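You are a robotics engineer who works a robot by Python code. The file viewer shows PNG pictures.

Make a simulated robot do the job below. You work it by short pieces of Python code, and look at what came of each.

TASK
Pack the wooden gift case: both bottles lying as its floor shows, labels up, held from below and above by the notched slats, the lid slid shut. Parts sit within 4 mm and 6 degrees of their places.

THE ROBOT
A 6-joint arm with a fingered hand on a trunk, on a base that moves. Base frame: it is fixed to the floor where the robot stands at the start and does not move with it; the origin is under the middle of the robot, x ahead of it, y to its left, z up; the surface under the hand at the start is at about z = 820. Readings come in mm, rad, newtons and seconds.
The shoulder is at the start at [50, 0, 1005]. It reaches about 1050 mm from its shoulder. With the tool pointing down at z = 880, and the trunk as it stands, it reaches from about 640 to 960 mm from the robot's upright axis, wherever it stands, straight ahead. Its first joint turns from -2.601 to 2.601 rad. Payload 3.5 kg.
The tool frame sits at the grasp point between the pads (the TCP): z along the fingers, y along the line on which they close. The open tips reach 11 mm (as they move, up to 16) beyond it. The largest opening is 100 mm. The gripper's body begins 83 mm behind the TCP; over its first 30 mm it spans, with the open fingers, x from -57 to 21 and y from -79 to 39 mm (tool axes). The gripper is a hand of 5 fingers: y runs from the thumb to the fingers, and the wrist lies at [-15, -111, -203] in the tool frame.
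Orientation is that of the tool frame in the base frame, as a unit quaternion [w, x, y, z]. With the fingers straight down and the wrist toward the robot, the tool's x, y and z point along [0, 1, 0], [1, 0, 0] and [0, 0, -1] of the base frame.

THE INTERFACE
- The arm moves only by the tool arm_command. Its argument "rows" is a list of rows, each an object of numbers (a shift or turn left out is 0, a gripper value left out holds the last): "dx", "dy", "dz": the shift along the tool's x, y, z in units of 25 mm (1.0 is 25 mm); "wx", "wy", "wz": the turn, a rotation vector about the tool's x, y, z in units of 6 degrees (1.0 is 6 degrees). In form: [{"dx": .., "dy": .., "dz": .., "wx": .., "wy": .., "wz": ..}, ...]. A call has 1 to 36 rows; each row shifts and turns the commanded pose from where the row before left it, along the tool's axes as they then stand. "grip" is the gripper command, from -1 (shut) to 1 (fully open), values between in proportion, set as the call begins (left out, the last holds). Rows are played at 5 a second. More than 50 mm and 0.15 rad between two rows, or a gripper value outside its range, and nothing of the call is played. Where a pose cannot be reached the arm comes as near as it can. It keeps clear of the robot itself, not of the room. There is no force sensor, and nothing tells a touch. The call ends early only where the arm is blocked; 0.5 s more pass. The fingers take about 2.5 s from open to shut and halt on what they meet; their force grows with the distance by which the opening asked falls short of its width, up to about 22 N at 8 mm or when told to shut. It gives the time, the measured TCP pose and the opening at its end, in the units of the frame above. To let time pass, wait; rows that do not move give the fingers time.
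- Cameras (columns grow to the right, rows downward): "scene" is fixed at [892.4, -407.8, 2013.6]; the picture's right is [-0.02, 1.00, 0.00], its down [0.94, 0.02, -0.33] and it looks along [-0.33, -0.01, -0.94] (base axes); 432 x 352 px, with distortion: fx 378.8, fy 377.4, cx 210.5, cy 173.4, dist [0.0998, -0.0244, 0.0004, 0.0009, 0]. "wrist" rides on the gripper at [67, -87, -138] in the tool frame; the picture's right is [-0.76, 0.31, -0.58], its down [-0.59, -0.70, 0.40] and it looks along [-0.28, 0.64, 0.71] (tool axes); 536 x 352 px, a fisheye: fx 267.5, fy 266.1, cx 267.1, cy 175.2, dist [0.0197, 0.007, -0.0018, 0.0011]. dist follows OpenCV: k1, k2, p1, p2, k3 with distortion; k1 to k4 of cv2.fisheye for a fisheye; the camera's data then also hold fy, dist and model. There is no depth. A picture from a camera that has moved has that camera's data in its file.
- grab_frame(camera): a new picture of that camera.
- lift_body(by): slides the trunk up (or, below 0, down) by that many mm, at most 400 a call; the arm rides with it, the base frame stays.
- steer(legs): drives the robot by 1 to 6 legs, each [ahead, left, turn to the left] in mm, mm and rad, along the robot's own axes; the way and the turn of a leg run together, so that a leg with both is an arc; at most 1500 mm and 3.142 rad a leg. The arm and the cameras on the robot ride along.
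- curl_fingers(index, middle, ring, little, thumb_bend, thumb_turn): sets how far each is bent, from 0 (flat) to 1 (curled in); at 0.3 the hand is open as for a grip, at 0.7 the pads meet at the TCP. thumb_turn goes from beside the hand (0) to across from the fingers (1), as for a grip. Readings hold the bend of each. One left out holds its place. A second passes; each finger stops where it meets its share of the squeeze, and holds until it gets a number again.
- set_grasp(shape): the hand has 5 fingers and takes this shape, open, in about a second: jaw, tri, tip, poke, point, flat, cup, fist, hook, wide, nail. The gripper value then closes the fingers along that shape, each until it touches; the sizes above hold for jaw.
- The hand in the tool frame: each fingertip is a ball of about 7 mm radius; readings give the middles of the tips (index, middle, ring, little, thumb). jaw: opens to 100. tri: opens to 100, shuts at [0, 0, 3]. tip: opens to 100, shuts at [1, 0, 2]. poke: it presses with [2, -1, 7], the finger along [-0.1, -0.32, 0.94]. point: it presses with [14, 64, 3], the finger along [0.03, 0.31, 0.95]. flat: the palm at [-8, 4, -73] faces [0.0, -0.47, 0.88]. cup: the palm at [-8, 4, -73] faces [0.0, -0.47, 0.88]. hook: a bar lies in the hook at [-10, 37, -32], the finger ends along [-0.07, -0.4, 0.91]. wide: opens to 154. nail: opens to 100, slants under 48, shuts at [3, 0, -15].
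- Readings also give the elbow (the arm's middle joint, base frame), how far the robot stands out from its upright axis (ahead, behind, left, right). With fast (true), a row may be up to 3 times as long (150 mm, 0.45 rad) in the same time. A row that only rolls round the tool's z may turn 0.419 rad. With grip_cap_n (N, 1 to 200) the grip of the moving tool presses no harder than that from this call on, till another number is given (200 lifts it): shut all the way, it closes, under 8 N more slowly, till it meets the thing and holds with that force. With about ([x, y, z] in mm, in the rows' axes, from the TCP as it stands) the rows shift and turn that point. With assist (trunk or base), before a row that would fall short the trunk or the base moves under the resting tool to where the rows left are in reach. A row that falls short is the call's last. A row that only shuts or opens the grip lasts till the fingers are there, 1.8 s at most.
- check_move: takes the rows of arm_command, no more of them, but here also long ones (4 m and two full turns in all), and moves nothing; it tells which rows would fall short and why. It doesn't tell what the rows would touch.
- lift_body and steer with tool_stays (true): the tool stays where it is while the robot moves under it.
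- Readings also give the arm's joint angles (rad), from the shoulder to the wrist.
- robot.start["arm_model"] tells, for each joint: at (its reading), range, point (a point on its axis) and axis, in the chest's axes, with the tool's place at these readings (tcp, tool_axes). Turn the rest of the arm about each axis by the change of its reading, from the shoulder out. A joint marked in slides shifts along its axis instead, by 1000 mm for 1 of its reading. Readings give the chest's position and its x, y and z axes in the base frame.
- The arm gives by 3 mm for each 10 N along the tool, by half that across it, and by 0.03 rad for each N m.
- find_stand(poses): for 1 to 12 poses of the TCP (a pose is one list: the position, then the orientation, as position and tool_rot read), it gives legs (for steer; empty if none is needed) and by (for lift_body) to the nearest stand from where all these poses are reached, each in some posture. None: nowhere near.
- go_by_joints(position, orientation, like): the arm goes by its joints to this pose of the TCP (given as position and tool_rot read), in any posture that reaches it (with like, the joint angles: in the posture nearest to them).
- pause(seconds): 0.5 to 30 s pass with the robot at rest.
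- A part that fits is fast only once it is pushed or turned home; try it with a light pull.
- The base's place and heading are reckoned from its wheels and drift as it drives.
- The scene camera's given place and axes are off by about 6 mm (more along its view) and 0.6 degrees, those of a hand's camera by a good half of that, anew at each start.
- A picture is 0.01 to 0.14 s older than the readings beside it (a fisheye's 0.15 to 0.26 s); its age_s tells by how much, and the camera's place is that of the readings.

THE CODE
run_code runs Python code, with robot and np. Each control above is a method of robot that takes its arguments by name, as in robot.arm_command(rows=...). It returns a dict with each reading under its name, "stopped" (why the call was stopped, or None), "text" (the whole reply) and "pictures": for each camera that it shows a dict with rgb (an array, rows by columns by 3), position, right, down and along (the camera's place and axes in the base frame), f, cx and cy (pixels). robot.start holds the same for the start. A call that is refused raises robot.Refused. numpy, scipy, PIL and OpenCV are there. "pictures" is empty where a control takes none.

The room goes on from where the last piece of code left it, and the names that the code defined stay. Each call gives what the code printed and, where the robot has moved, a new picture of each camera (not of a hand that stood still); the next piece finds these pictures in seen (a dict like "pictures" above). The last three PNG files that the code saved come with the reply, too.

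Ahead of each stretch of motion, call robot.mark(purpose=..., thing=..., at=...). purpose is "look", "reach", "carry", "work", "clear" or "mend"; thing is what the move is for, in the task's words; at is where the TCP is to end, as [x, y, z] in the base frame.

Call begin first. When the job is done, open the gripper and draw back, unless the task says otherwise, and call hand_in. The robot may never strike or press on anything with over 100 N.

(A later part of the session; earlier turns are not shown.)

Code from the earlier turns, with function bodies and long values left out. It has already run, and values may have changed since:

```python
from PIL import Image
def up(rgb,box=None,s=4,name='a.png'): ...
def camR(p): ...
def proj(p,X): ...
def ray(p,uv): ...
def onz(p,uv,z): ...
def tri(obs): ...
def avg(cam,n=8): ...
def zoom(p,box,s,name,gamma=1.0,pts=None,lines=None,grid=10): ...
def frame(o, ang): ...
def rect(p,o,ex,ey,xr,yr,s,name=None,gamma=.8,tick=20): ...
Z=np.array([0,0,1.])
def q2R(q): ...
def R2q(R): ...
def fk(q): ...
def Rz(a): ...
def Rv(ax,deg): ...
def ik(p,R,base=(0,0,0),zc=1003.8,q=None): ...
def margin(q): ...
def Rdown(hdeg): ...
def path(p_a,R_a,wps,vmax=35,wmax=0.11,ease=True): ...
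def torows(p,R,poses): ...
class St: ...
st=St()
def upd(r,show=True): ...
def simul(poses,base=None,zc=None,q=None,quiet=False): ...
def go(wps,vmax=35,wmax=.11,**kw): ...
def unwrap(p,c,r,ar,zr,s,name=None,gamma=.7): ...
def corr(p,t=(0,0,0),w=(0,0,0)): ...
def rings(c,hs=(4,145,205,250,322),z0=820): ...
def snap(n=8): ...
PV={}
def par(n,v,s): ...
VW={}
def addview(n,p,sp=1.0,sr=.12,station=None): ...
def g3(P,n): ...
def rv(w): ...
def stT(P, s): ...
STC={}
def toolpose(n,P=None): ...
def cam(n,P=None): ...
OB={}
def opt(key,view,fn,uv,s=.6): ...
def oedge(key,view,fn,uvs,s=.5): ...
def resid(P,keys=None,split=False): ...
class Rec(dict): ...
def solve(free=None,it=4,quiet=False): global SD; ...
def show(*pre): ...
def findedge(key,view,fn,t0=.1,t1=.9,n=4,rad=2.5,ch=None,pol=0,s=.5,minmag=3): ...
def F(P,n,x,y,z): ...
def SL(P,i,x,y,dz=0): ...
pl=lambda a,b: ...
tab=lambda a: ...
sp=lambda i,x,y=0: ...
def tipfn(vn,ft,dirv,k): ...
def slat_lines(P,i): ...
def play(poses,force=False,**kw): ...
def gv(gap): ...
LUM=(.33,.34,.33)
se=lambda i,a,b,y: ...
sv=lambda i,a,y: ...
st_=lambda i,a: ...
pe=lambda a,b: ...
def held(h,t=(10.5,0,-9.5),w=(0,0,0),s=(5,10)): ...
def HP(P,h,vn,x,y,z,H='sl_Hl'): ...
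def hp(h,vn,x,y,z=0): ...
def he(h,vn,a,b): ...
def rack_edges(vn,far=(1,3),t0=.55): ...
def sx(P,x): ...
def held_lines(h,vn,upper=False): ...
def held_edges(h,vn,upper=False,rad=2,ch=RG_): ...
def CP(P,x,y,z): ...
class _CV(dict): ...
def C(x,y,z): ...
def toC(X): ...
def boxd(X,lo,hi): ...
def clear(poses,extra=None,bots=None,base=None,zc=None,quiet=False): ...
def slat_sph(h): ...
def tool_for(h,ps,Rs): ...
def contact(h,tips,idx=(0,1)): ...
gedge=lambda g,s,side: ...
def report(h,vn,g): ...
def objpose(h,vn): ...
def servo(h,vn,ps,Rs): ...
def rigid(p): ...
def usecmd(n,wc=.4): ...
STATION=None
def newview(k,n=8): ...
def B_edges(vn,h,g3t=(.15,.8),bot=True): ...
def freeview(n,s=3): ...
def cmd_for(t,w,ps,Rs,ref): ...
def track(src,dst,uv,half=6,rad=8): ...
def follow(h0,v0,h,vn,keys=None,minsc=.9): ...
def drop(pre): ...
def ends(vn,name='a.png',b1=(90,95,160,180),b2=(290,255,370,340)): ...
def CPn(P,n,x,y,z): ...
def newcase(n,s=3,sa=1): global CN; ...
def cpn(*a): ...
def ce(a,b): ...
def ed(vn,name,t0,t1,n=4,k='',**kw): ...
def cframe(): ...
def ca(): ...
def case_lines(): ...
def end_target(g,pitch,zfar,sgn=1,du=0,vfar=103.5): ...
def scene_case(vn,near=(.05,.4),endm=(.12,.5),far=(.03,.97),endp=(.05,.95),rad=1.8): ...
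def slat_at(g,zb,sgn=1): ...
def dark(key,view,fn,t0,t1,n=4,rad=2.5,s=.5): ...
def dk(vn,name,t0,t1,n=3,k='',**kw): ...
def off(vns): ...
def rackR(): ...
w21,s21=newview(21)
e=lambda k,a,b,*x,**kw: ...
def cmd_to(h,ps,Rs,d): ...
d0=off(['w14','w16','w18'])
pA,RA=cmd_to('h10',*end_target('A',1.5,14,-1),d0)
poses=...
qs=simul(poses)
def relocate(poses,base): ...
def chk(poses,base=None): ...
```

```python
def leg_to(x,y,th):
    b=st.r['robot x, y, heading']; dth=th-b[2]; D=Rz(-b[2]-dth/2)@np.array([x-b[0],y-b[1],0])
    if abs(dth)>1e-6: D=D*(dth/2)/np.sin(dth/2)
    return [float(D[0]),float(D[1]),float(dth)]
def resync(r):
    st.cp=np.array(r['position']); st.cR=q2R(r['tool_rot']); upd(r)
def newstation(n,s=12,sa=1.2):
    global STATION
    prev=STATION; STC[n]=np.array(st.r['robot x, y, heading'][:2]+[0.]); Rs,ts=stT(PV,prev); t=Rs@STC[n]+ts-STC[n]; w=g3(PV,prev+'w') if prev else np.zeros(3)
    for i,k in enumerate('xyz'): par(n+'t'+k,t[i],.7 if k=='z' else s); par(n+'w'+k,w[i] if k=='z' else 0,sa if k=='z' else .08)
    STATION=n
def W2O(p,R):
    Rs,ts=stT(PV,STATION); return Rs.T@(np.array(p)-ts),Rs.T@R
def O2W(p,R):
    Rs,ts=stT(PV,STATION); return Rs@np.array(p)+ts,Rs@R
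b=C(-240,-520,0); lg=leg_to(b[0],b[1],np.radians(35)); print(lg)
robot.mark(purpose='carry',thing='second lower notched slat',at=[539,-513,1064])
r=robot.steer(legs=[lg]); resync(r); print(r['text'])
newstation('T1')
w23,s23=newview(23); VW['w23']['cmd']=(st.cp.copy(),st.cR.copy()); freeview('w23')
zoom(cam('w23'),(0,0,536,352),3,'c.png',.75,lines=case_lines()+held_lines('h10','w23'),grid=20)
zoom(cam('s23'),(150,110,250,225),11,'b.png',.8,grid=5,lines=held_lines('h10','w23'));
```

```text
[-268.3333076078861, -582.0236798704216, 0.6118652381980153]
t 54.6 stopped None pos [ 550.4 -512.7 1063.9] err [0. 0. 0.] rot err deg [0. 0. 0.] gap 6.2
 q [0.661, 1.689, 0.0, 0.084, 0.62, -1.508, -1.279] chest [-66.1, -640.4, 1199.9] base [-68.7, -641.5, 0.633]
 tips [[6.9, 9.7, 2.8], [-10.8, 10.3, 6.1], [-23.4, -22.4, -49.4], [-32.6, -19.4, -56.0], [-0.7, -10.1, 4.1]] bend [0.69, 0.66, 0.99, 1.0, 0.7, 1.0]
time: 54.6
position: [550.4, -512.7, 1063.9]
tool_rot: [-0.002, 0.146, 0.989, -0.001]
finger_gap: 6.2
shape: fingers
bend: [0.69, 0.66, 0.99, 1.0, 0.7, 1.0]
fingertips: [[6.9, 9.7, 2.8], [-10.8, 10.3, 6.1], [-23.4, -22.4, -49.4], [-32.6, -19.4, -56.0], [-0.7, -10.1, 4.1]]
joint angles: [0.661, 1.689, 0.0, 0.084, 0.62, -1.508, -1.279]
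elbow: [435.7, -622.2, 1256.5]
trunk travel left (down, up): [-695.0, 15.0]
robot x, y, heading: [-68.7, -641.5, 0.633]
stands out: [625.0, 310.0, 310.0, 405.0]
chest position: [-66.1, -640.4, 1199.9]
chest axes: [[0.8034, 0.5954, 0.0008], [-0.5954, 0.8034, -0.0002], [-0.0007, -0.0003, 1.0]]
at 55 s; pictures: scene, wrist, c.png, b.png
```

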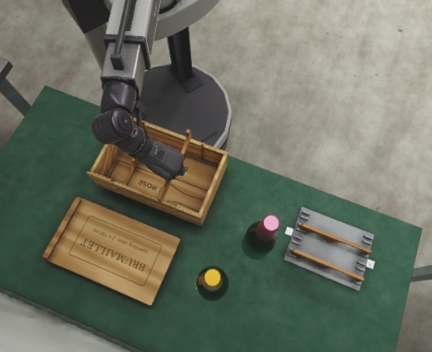

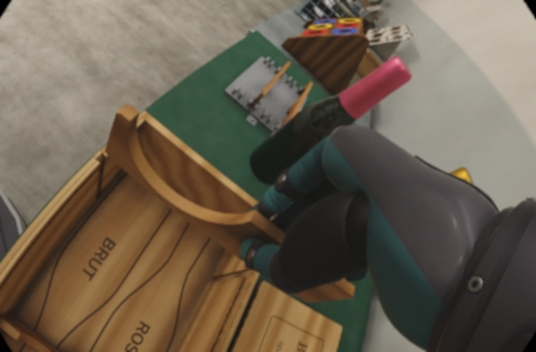

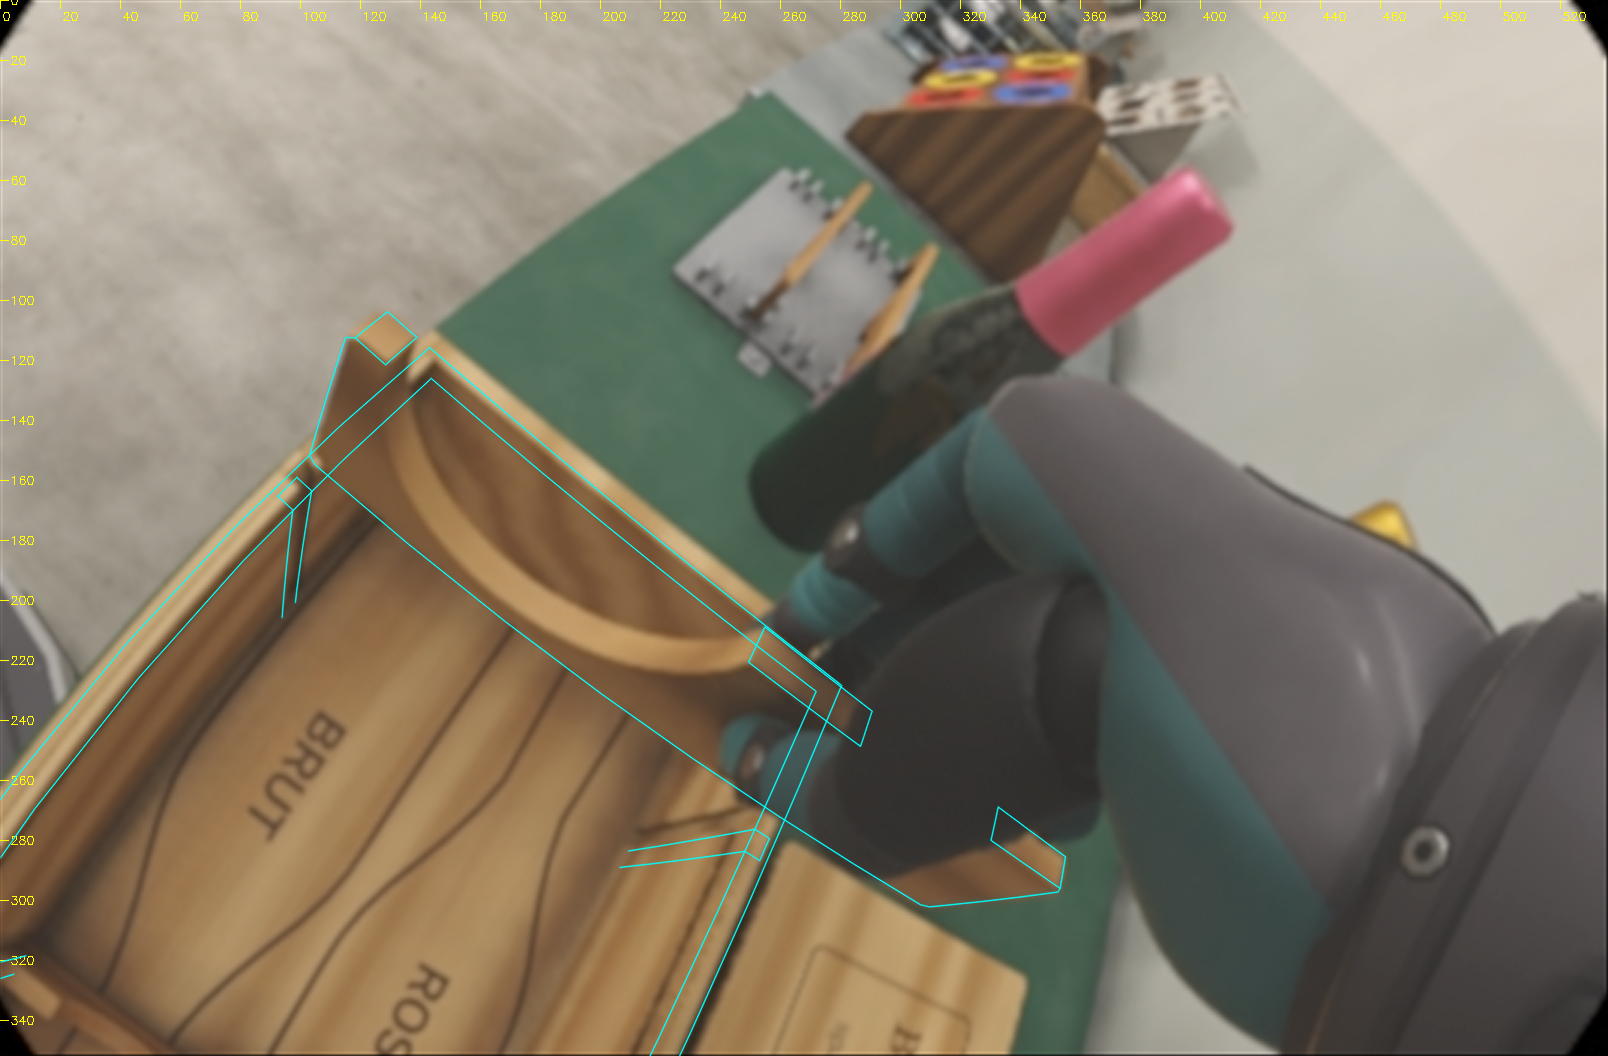

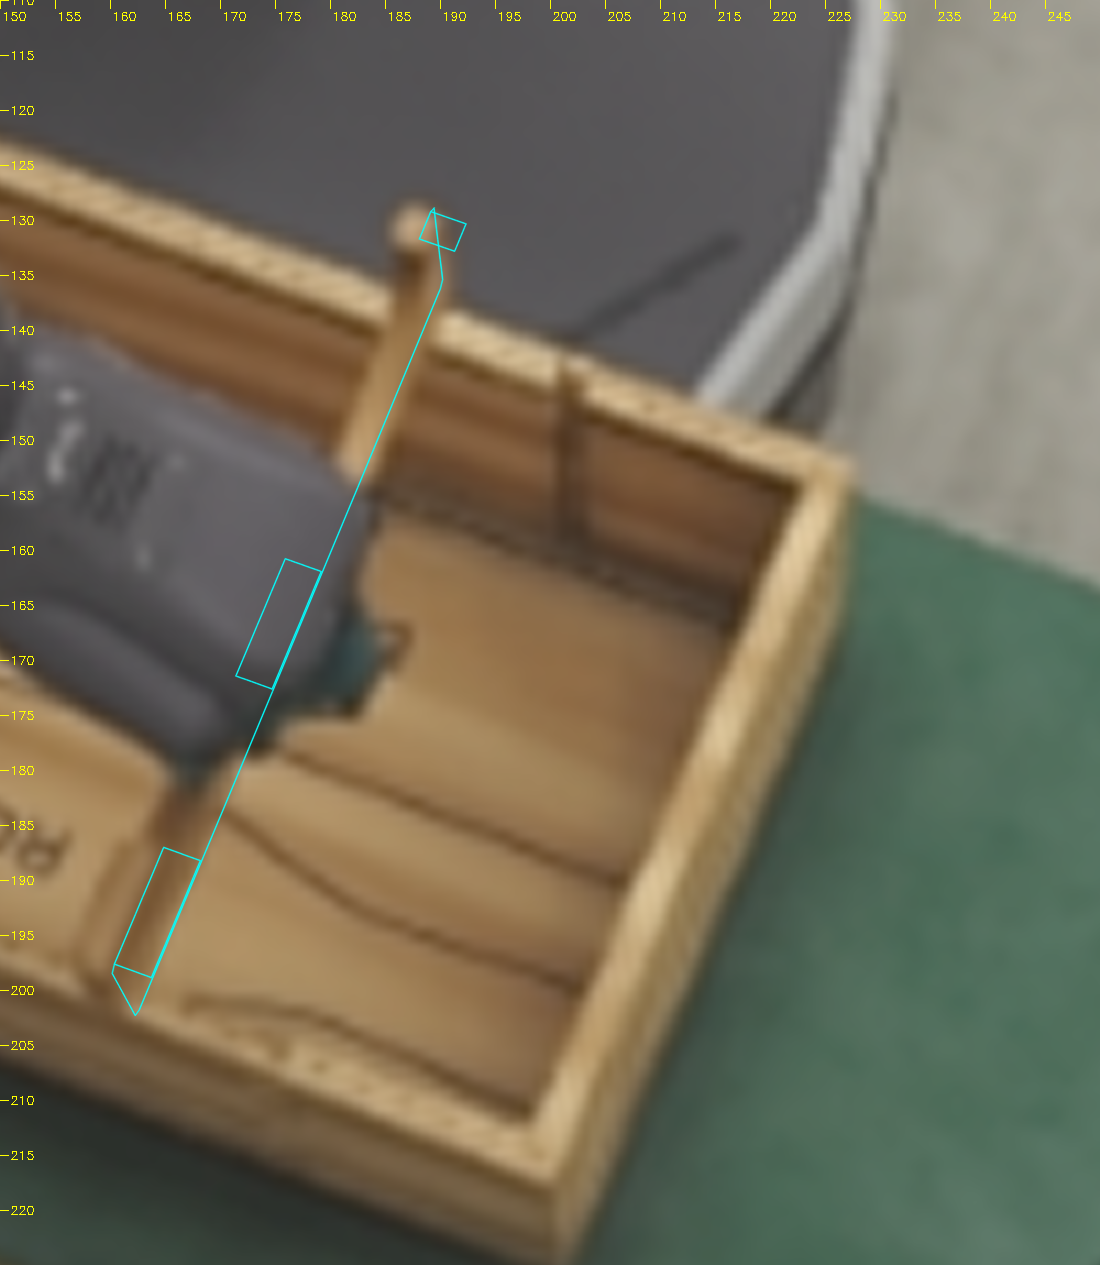

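```python
def hscene(h,k,uv,a=(98.5,0,0),s=.3): opt('%ss%d_%s'%(h,k,a[0]),'s%d'%k,hp(h,'w%d'%k,*a),uv,s)
hscene('h10',23,(187.4,130.8))
opt('c23_0','w23',cpn('L','-W','H'),(145,110),1); opt('c23_1','w23',cpn('L-TE','-W+T','H'),(145,120),1); opt('c23_2','w23',pl(-1,-1),(224.3,89.5),1); opt('c23_3','w23',tab(-1),(251.8,119.7),1); opt('c23_4','w23',cpn('A+gw','W-T','F'),(212.5,276),2)
solve()
def A_edges(vn,gn=(.15,.8),gf=(.1,.8),near=(.25,.7),endp=(.5,.92),far=(.25,.45),floor=True):
    findedge(vn+'g1',vn,gedge('A','+','+'),*gf,4,ch=LUM,rad=2); findedge(vn+'g3',vn,gedge('A','+','-'),*gn,4,ch=LUM,rad=1.5,pol=1)
    ed(vn,'near',*near,5,ch=(1,0,-1)); ed(vn,'endp',*endp); ed(vn,'endpi',*endp); ed(vn,'far',*far,3)
    if floor: dk(vn,'bI',.6,.95)
for _ in range(2): A_edges('w23'); solve()
show('T1','c_A','c3','w23')
zoom(cam('w23'),(0,60,380,352),4,'c.png',.75,lines=case_lines()+held_lines('h10','w23'),grid=20)
def servo(h,vn,ps,Rs):
    p,R=objpose(h,vn); tp,tR=toolpose(vn); D=Rs@R.T; tp2=ps+D@(tp-p); cp,cR=VW[vn]['cmd']; Rst,_=stT(PV,VW[vn]['station'])
    return cp+Rst.T@(tp2-tp),Rst.T@D@Rst@cR
p1,R1=servo('h10','w23',*end_target('A',1.5,8,-1)); poses=path(st.cp,st.cR,[(p1+Z*25,R1),(p1,R1)],25); simul(poses); print(chk(poses))
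```

```text
rms 0.5 worst [('h3sb', np.float64(2.2)), ('w3s1f', np.float64(2.1)), ('h10_7', np.float64(1.9)), ('h7_6', np.float64(1.9)), ('h3_7', np.float64(1.7)), ('mw2_4', np.float64(1.5))]
rms 0.5 worst [('h3sb', np.float64(2.2)), ('w3s1f', np.float64(2.1)), ('h10_7', np.float64(2.0)), ('h7_6', np.float64(1.9)), ('h3_7', np.float64(1.7)), ('mw2_4', np.float64(1.5))]
rms 0.5 worst [('h3sb', np.float64(2.2)), ('w3s1f', np.float64(2.1)), ('h10_7', np.float64(2.0)), ('h7_6', np.float64(1.9)), ('h3_7', np.float64(1.7)), ('mw2_4', np.float64(1.5))]
c_A=100.65±0.47  c3_x=487.87±0.53  c3_y=-580.52±0.52  c3_a=-20.45±0.11  T1tx=-3.20±1.84  T1wx=-0.01±0.08  T1ty=0.39±2.62  T1wy=0.03±0.07  T1tz=-0.32±0.63  T1wz=-0.96±0.18  w23tx=-0.02±1.00  w23wx=0.01±0.11  w23ty=0.00±1.00  w23wy=-0.02±0.11  w23tz=-0.66±0.78  w23wz=-0.01±0.12
n 6 min margins [1.92 0.73 9.   0.2  2.24 0.52 1.66] min|q6| 1.3 end q [ 0.59  1.56  0.    0.05  0.63 -1.3  -1.34] max step [0.02 0.03 0.   0.01 0.   0.06 0.02]
every row is in reach
fingertips at the last pose, as now bent (base frame): [[530.0, -469.0, 992.0], [547.0, -474.0, 990.0], [545.0, -508.0, 1045.0], [554.0, -508.0, 1053.0], [532.0, -490.0, 991.0]]
at 55 s; pictures: scene, wrist, c.png
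```

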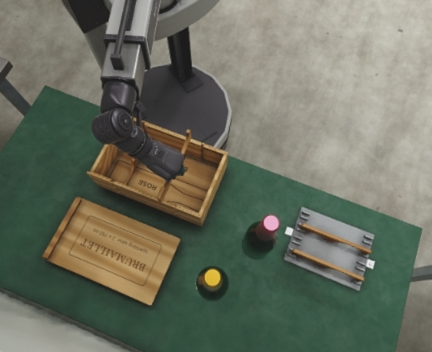

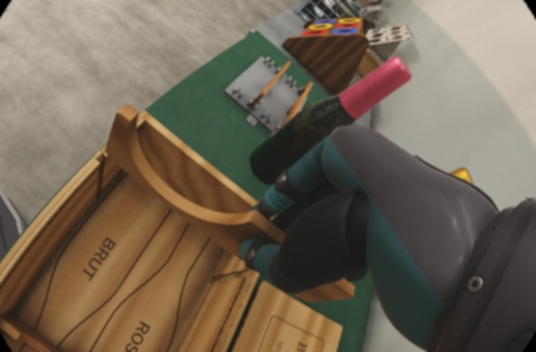

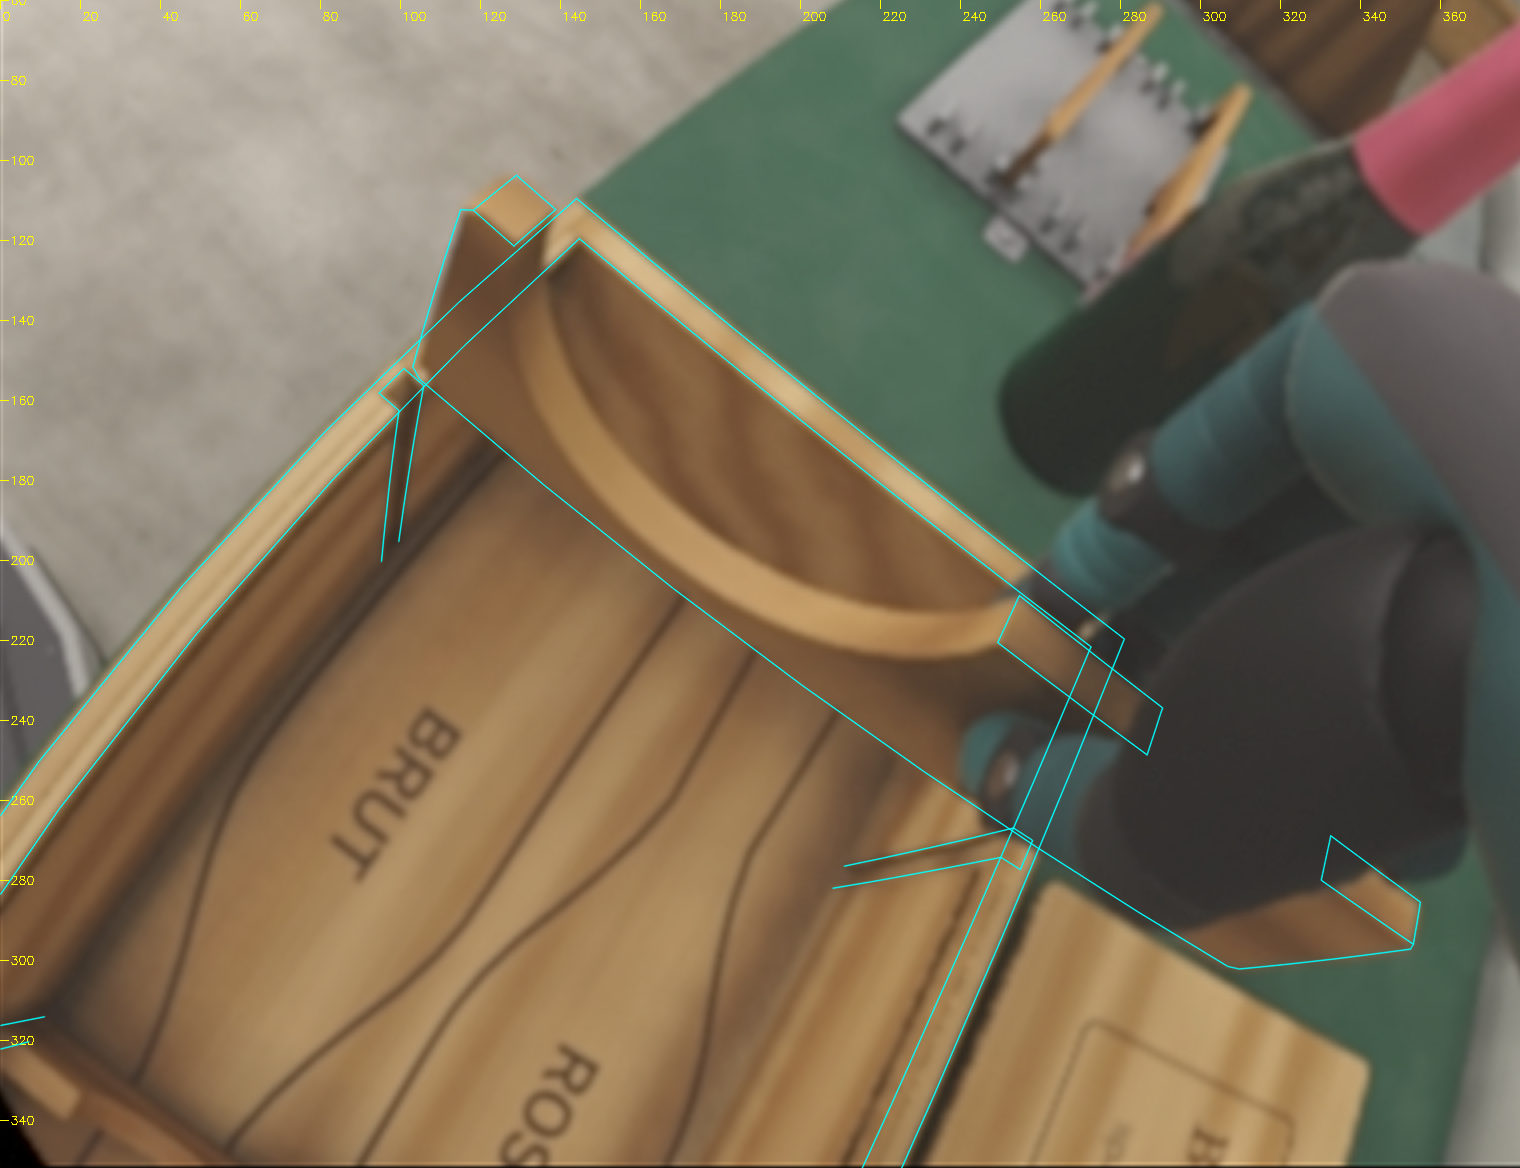

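```python
_play=play
def play(poses,check=None,**kw):
    if check is None: check=len(poses)>6
    if check:
        t=robot.check_move(rows=torows(st.cp,st.cR,poses[:36]))['text']
        if not t.startswith('every row is in reach'): print('NOT PLAYED:',t); return None
    return _play(poses,**kw)
r=play(poses)
w24,s24=newview(24)
ends('w24',b1=(85,100,155,185),b2=(270,255,350,340))
zoom(cam('w24'),(60,70,380,352),4.8,'c.png',.75,lines=case_lines()+held_lines('h10','w24'),grid=20)
a=zoom(cam('s24'),(160,130,215,215),13,'b.png',.8,grid=5); b=zoom(cam('s24'),(160,130,215,215),13,'b.png',.8,grid=5,lines=held_lines('h10','w24')); Image.fromarray(np.hstack([a,b])).save('b.png')
```

```text
t 56.1 stopped None pos [ 534.2 -481.6  995.5] err [ 0.21 -2.02  0.18] rot err deg [0.18 0.13 0.06] gap 6.2
 q [0.602, 1.562, 0.0, 0.047, 0.628, -1.306, -1.34] chest [-66.1, -640.4, 1199.9] base [-68.8, -641.2, 0.633]
 tips [[6.9, 9.7, 2.8], [-10.8, 10.3, 6.1], [-23.4, -22.4, -49.4], [-32.6, -19.4, -56.0], [-0.7, -10.1, 4.1]] bend [0.69, 0.66, 0.99, 1.0, 0.7, 1.0]
at 56 s; pictures: scene, wrist, a.png, c.png, b.png
```

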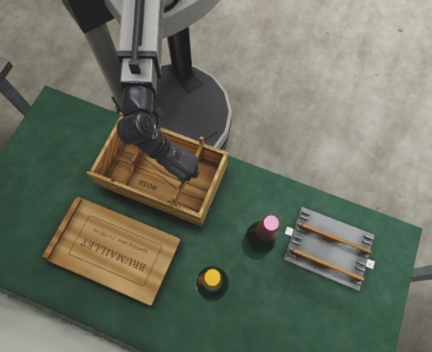

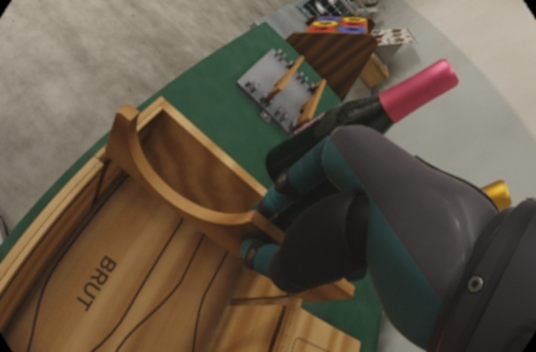

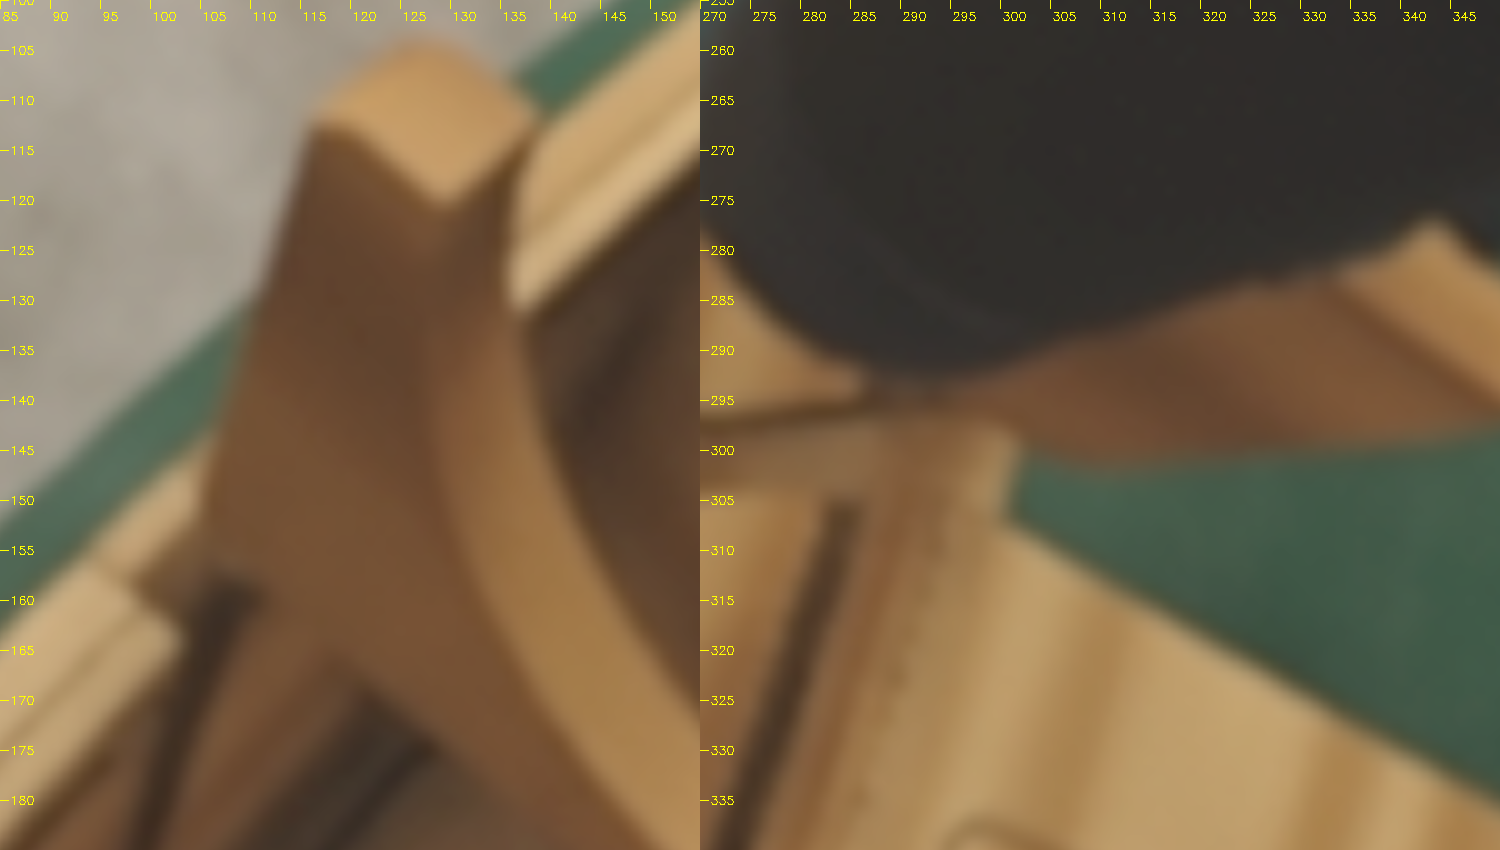

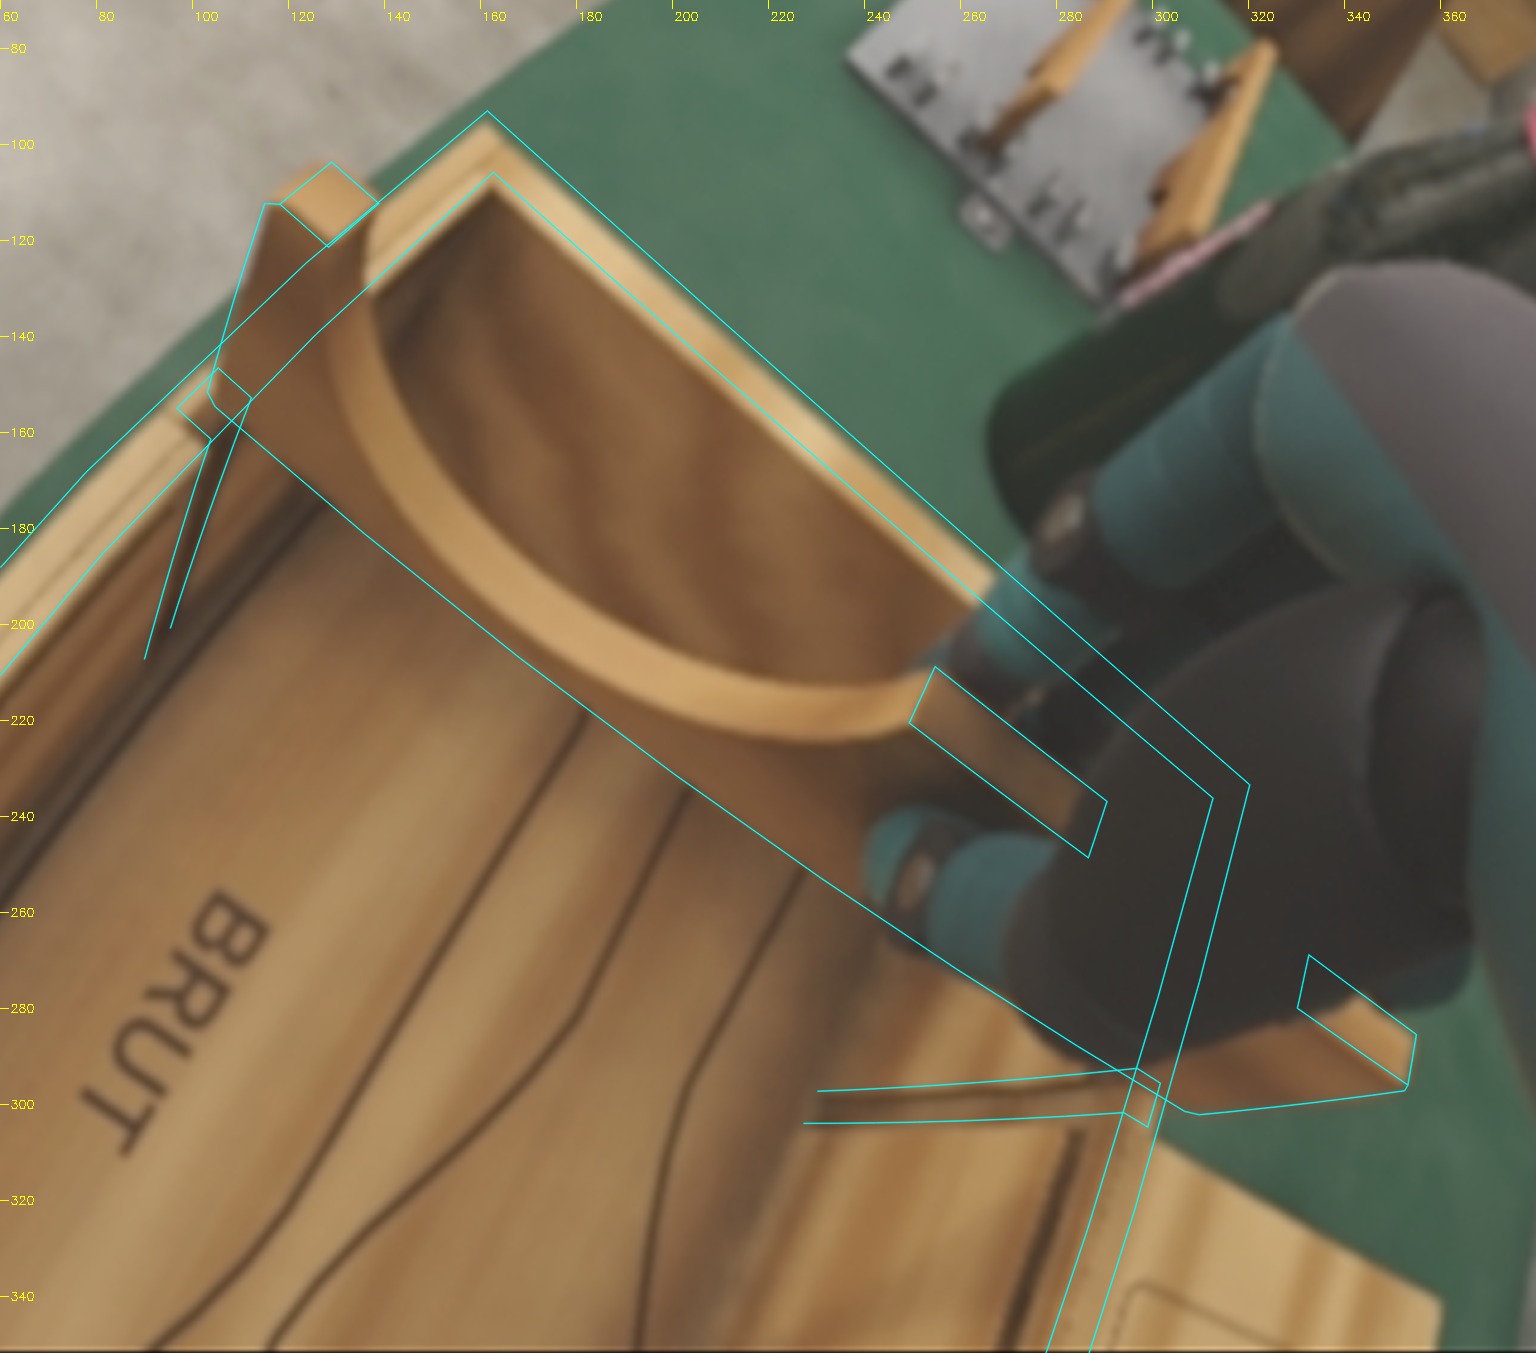

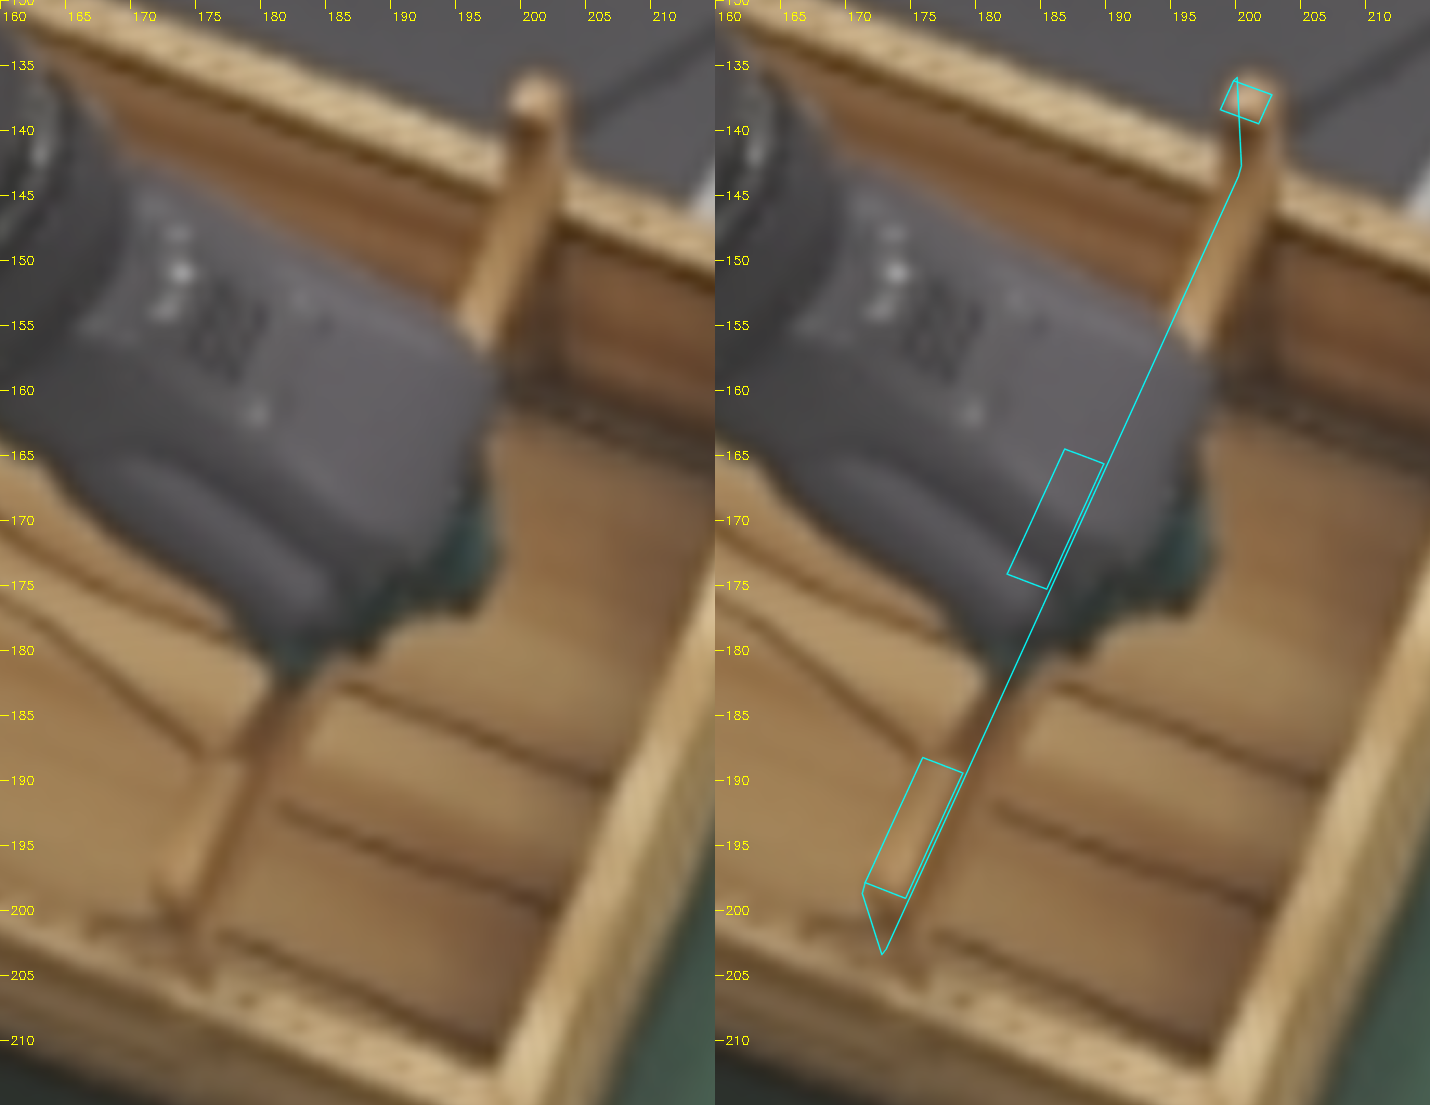

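```python
def tie(h,h0,sp=.4,sr=.3):
    held(h,g3(PV,h0+'t'),g3(PV,h0+'w'))
    OB[h+'tie']=('f',None,lambda P:np.r_[(g3(P,h+'t')-g3(P,h0+'t'))/sp,(g3(P,h+'w')-g3(P,h0+'w'))/sr],None,1)
tie('h11','h10'); freeview('w24')
for j,(a,uv) in enumerate([(('d',-1),(129.2,121.2)),(('Lb',-1),(119,112.8)),(('E',-1,.04),(115.8,112.6))]): opt('h11_%d'%j,'w24',hp('h11','w24',*a),uv,.7)
hscene('h11',24,(201.2,137.7))
opt('c24_0','w24',cpn('L','-W','H'),(161.3,94.7),.8); opt('c24_1','w24',cpn('L-TE','-W+T','H'),(162.5,108.3),.8); opt('c24_2','w24',cpn('A-gw','-W+T','H'),(103.8,163.5),.7); opt('c24_3','w24',cpn('A-gw','-W+T-gd','H'),(97.3,158),.7)
solve()
def hedges(h,vn,L,rad=2):
    for k,(a,b,t0,t1,n,ch) in L.items(): findedge(h+k,vn,he(h,vn,a,b),t0,t1,n,rad=rad,ch=ch)
BR=(1,0,-1)
for _ in range(2):
    A_edges('w24',near=(.27,.6),endp=(.45,.92),far=(.27,.33)); drop('w24far'); findedge('w24g2','w24',gedge('A','-','+'),.3,.8,3,ch=LUM,rad=1.5,minmag=2); ed('w24','neari',.27,.5); ed('w24','neari',.04,.13,2,k='2'); ed('w24','near',.02,.12,2,k='2')
    hedges('h11','w24',dict(vp=(('E',-1,0),('E',-1,1),.08,.45,2,LUM),vm=(('-E',-1,0),('-E',-1,1),.1,.9,3,BR),b1=((0,-1,1),(55,-1,1),0,1,3,LUM),em=(('-Lb',-1,0),('-Lb',1,0),.3,.7,1,BR)))
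    solve()
show('T1','c_A','h10','h11','w24'); report('h11','w24','A')
zoom(cam('w24'),(60,70,380,352),4.8,'c.png',.75,lines=case_lines()+held_lines('h11','w24'),grid=20);
```

```text
rms 0.5 worst [('h3sb', np.float64(2.2)), ('w3s1f', np.float64(2.1)), ('h10_7', np.float64(2.0)), ('h7_6', np.float64(1.9)), ('h3_7', np.float64(1.7)), ('mw2_4', np.float64(1.5))]
rms 0.5 worst [('h3sb', np.float64(2.2)), ('h10_7', np.float64(2.1)), ('w3s1f', np.float64(2.1)), ('w24near2', np.float64(2.0)), ('h7_6', np.float64(1.9)), ('h3_7', np.float64(1.7))]
rms 0.5 worst [('h3sb', np.float64(2.2)), ('h10_7', np.float64(2.1)), ('w3s1f', np.float64(2.1)), ('w24near2', np.float64(1.9)), ('h7_6', np.float64(1.9)), ('h3_7', np.float64(1.7))]
c_A=100.69±0.42  h10tx=10.67±0.63  h10wx=1.35±0.38  h10ty=0.93±0.52  h10wy=2.40±0.28  h10tz=-13.18±1.13  h10wz=1.97±0.19  T1tx=-2.26±1.60  T1wx=-0.00±0.07  T1ty=1.10±2.18  T1wy=-0.01±0.06  T1tz=-0.12±0.60  T1wz=-0.92±0.14  w24tx=-0.01±0.74  w24wx=0.01±0.11  w24ty=0.86±0.75  w24wy=-0.05±0.10  w24tz=1.08±0.66  w24wz=0.01±0.10  h11tx=10.36±0.63  h11wx=1.29±0.43  h11ty=1.06±0.53  h11wy=2.44±0.32  h11tz=-13.01±1.13  h11wz=2.11±0.21
('E', 0, 1) [   1.29 -103.47   10.45]
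('-E', 0, 1) [  1.38 103.76  15.02]
('E', 0, 0) [   1.11 -104.58   60.65]
('-E', 0, 0) [  1.2  102.65  65.22]
at 56 s; pictures: c.png
```

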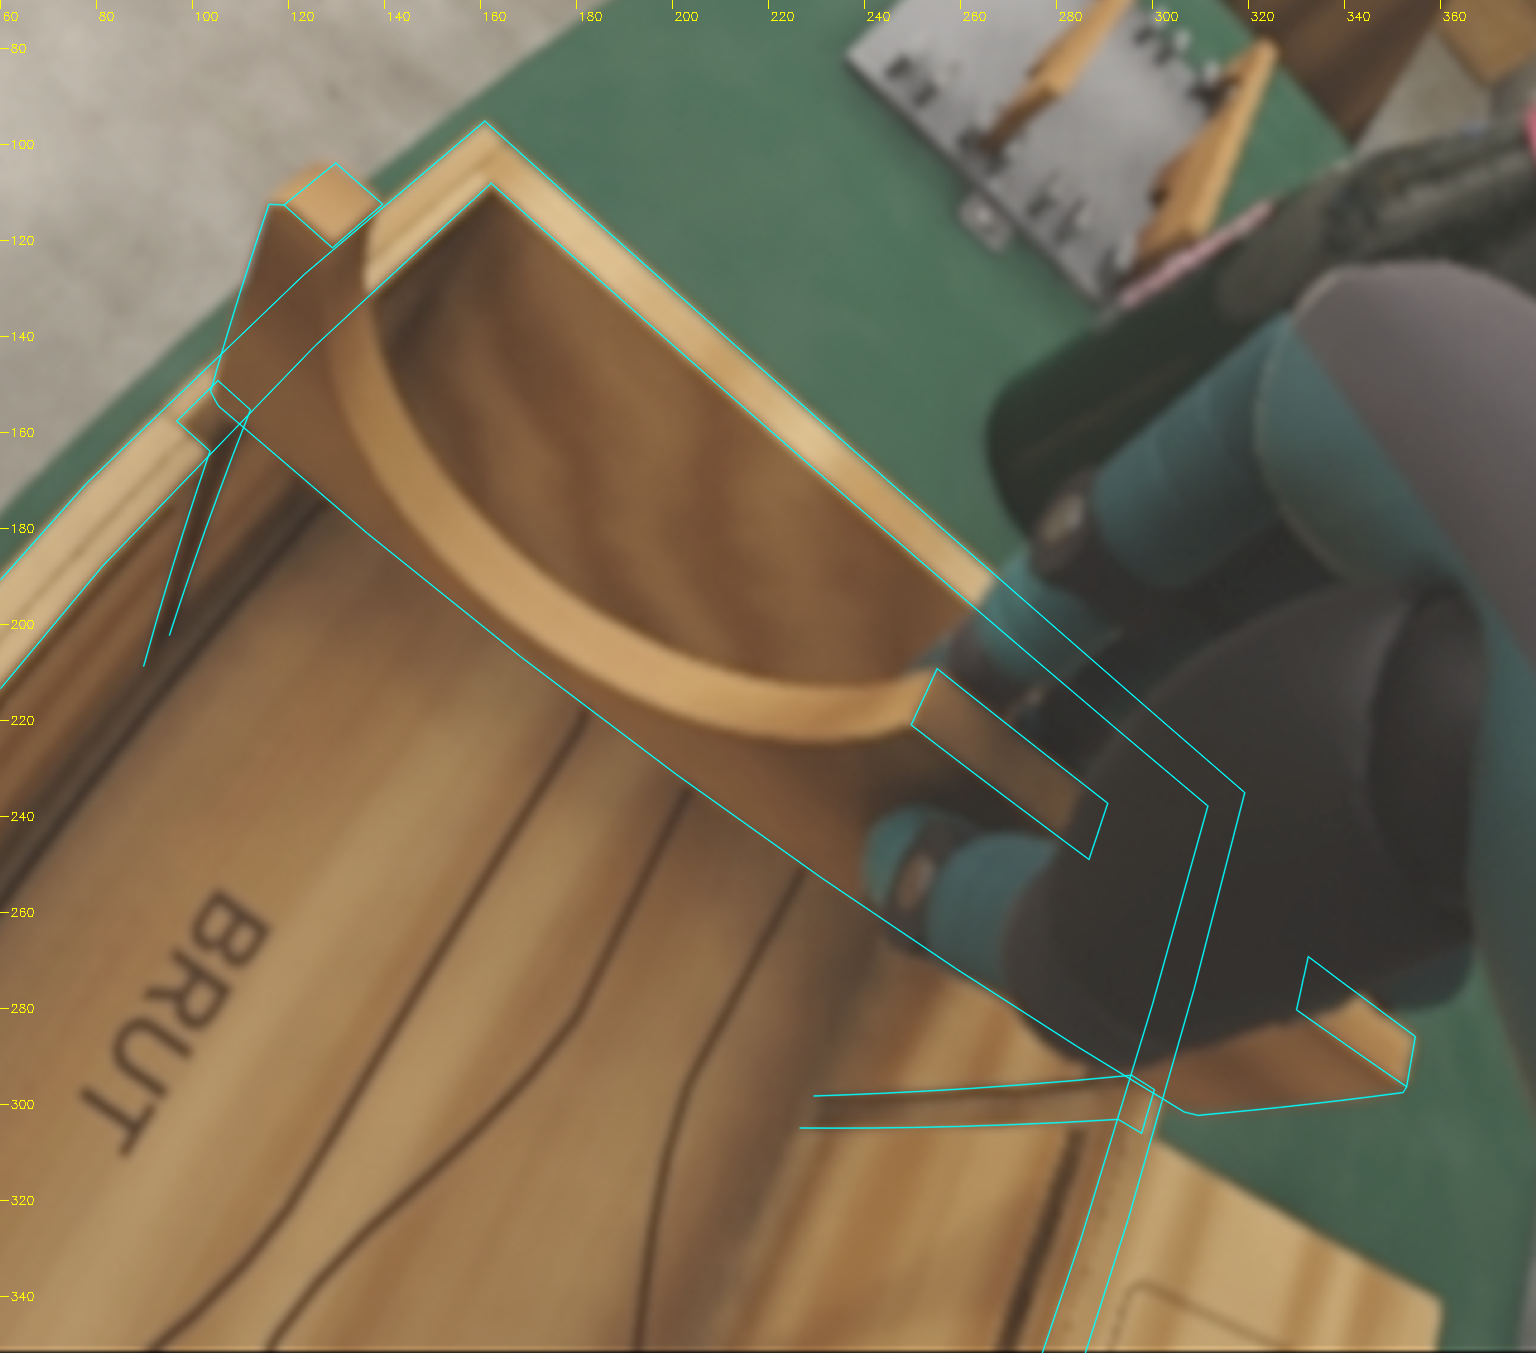

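```python
p1,R1=servo('h11','w24',*end_target('A',1.4,4,-1)); print(p1-st.cp)
robot.mark(purpose='work',thing='second lower notched slat',at=list(p1-Z*125))
r=play([(p1,R1)]+[(p1-Z*d,R1) for d in (2,4.5,7,9.5,12.5)])
w25,s25=newview(25)
ends('w25',b1=(85,100,155,185),b2=(280,255,360,340))
zoom(cam('w25'),(60,70,380,352),4.8,'c.png',.75,lines=case_lines()+held_lines('h11','w25'),grid=20);
```

```text
[-0.52 -1.09 -6.18]
t 57.6 stopped None pos [ 534.2 -480.3  975.8] err [ 0.73  0.37 -0.84] rot err deg [ 0.43  0.19 -0.02] gap 6.2
 q [0.6, 1.527, 0.0, 0.047, 0.634, -1.278, -1.361] chest [-65.9, -640.5, 1199.9] base [-68.8, -641.2, 0.633]
 tips [[6.9, 9.7, 2.8], [-10.8, 10.3, 6.1], [-23.4, -22.4, -49.4], [-32.6, -19.4, -56.0], [-0.7, -10.1, 4.1]] bend [0.69, 0.66, 0.99, 1.0, 0.7, 1.0]
at 58 s; pictures: scene, wrist, a.png, c.png
```

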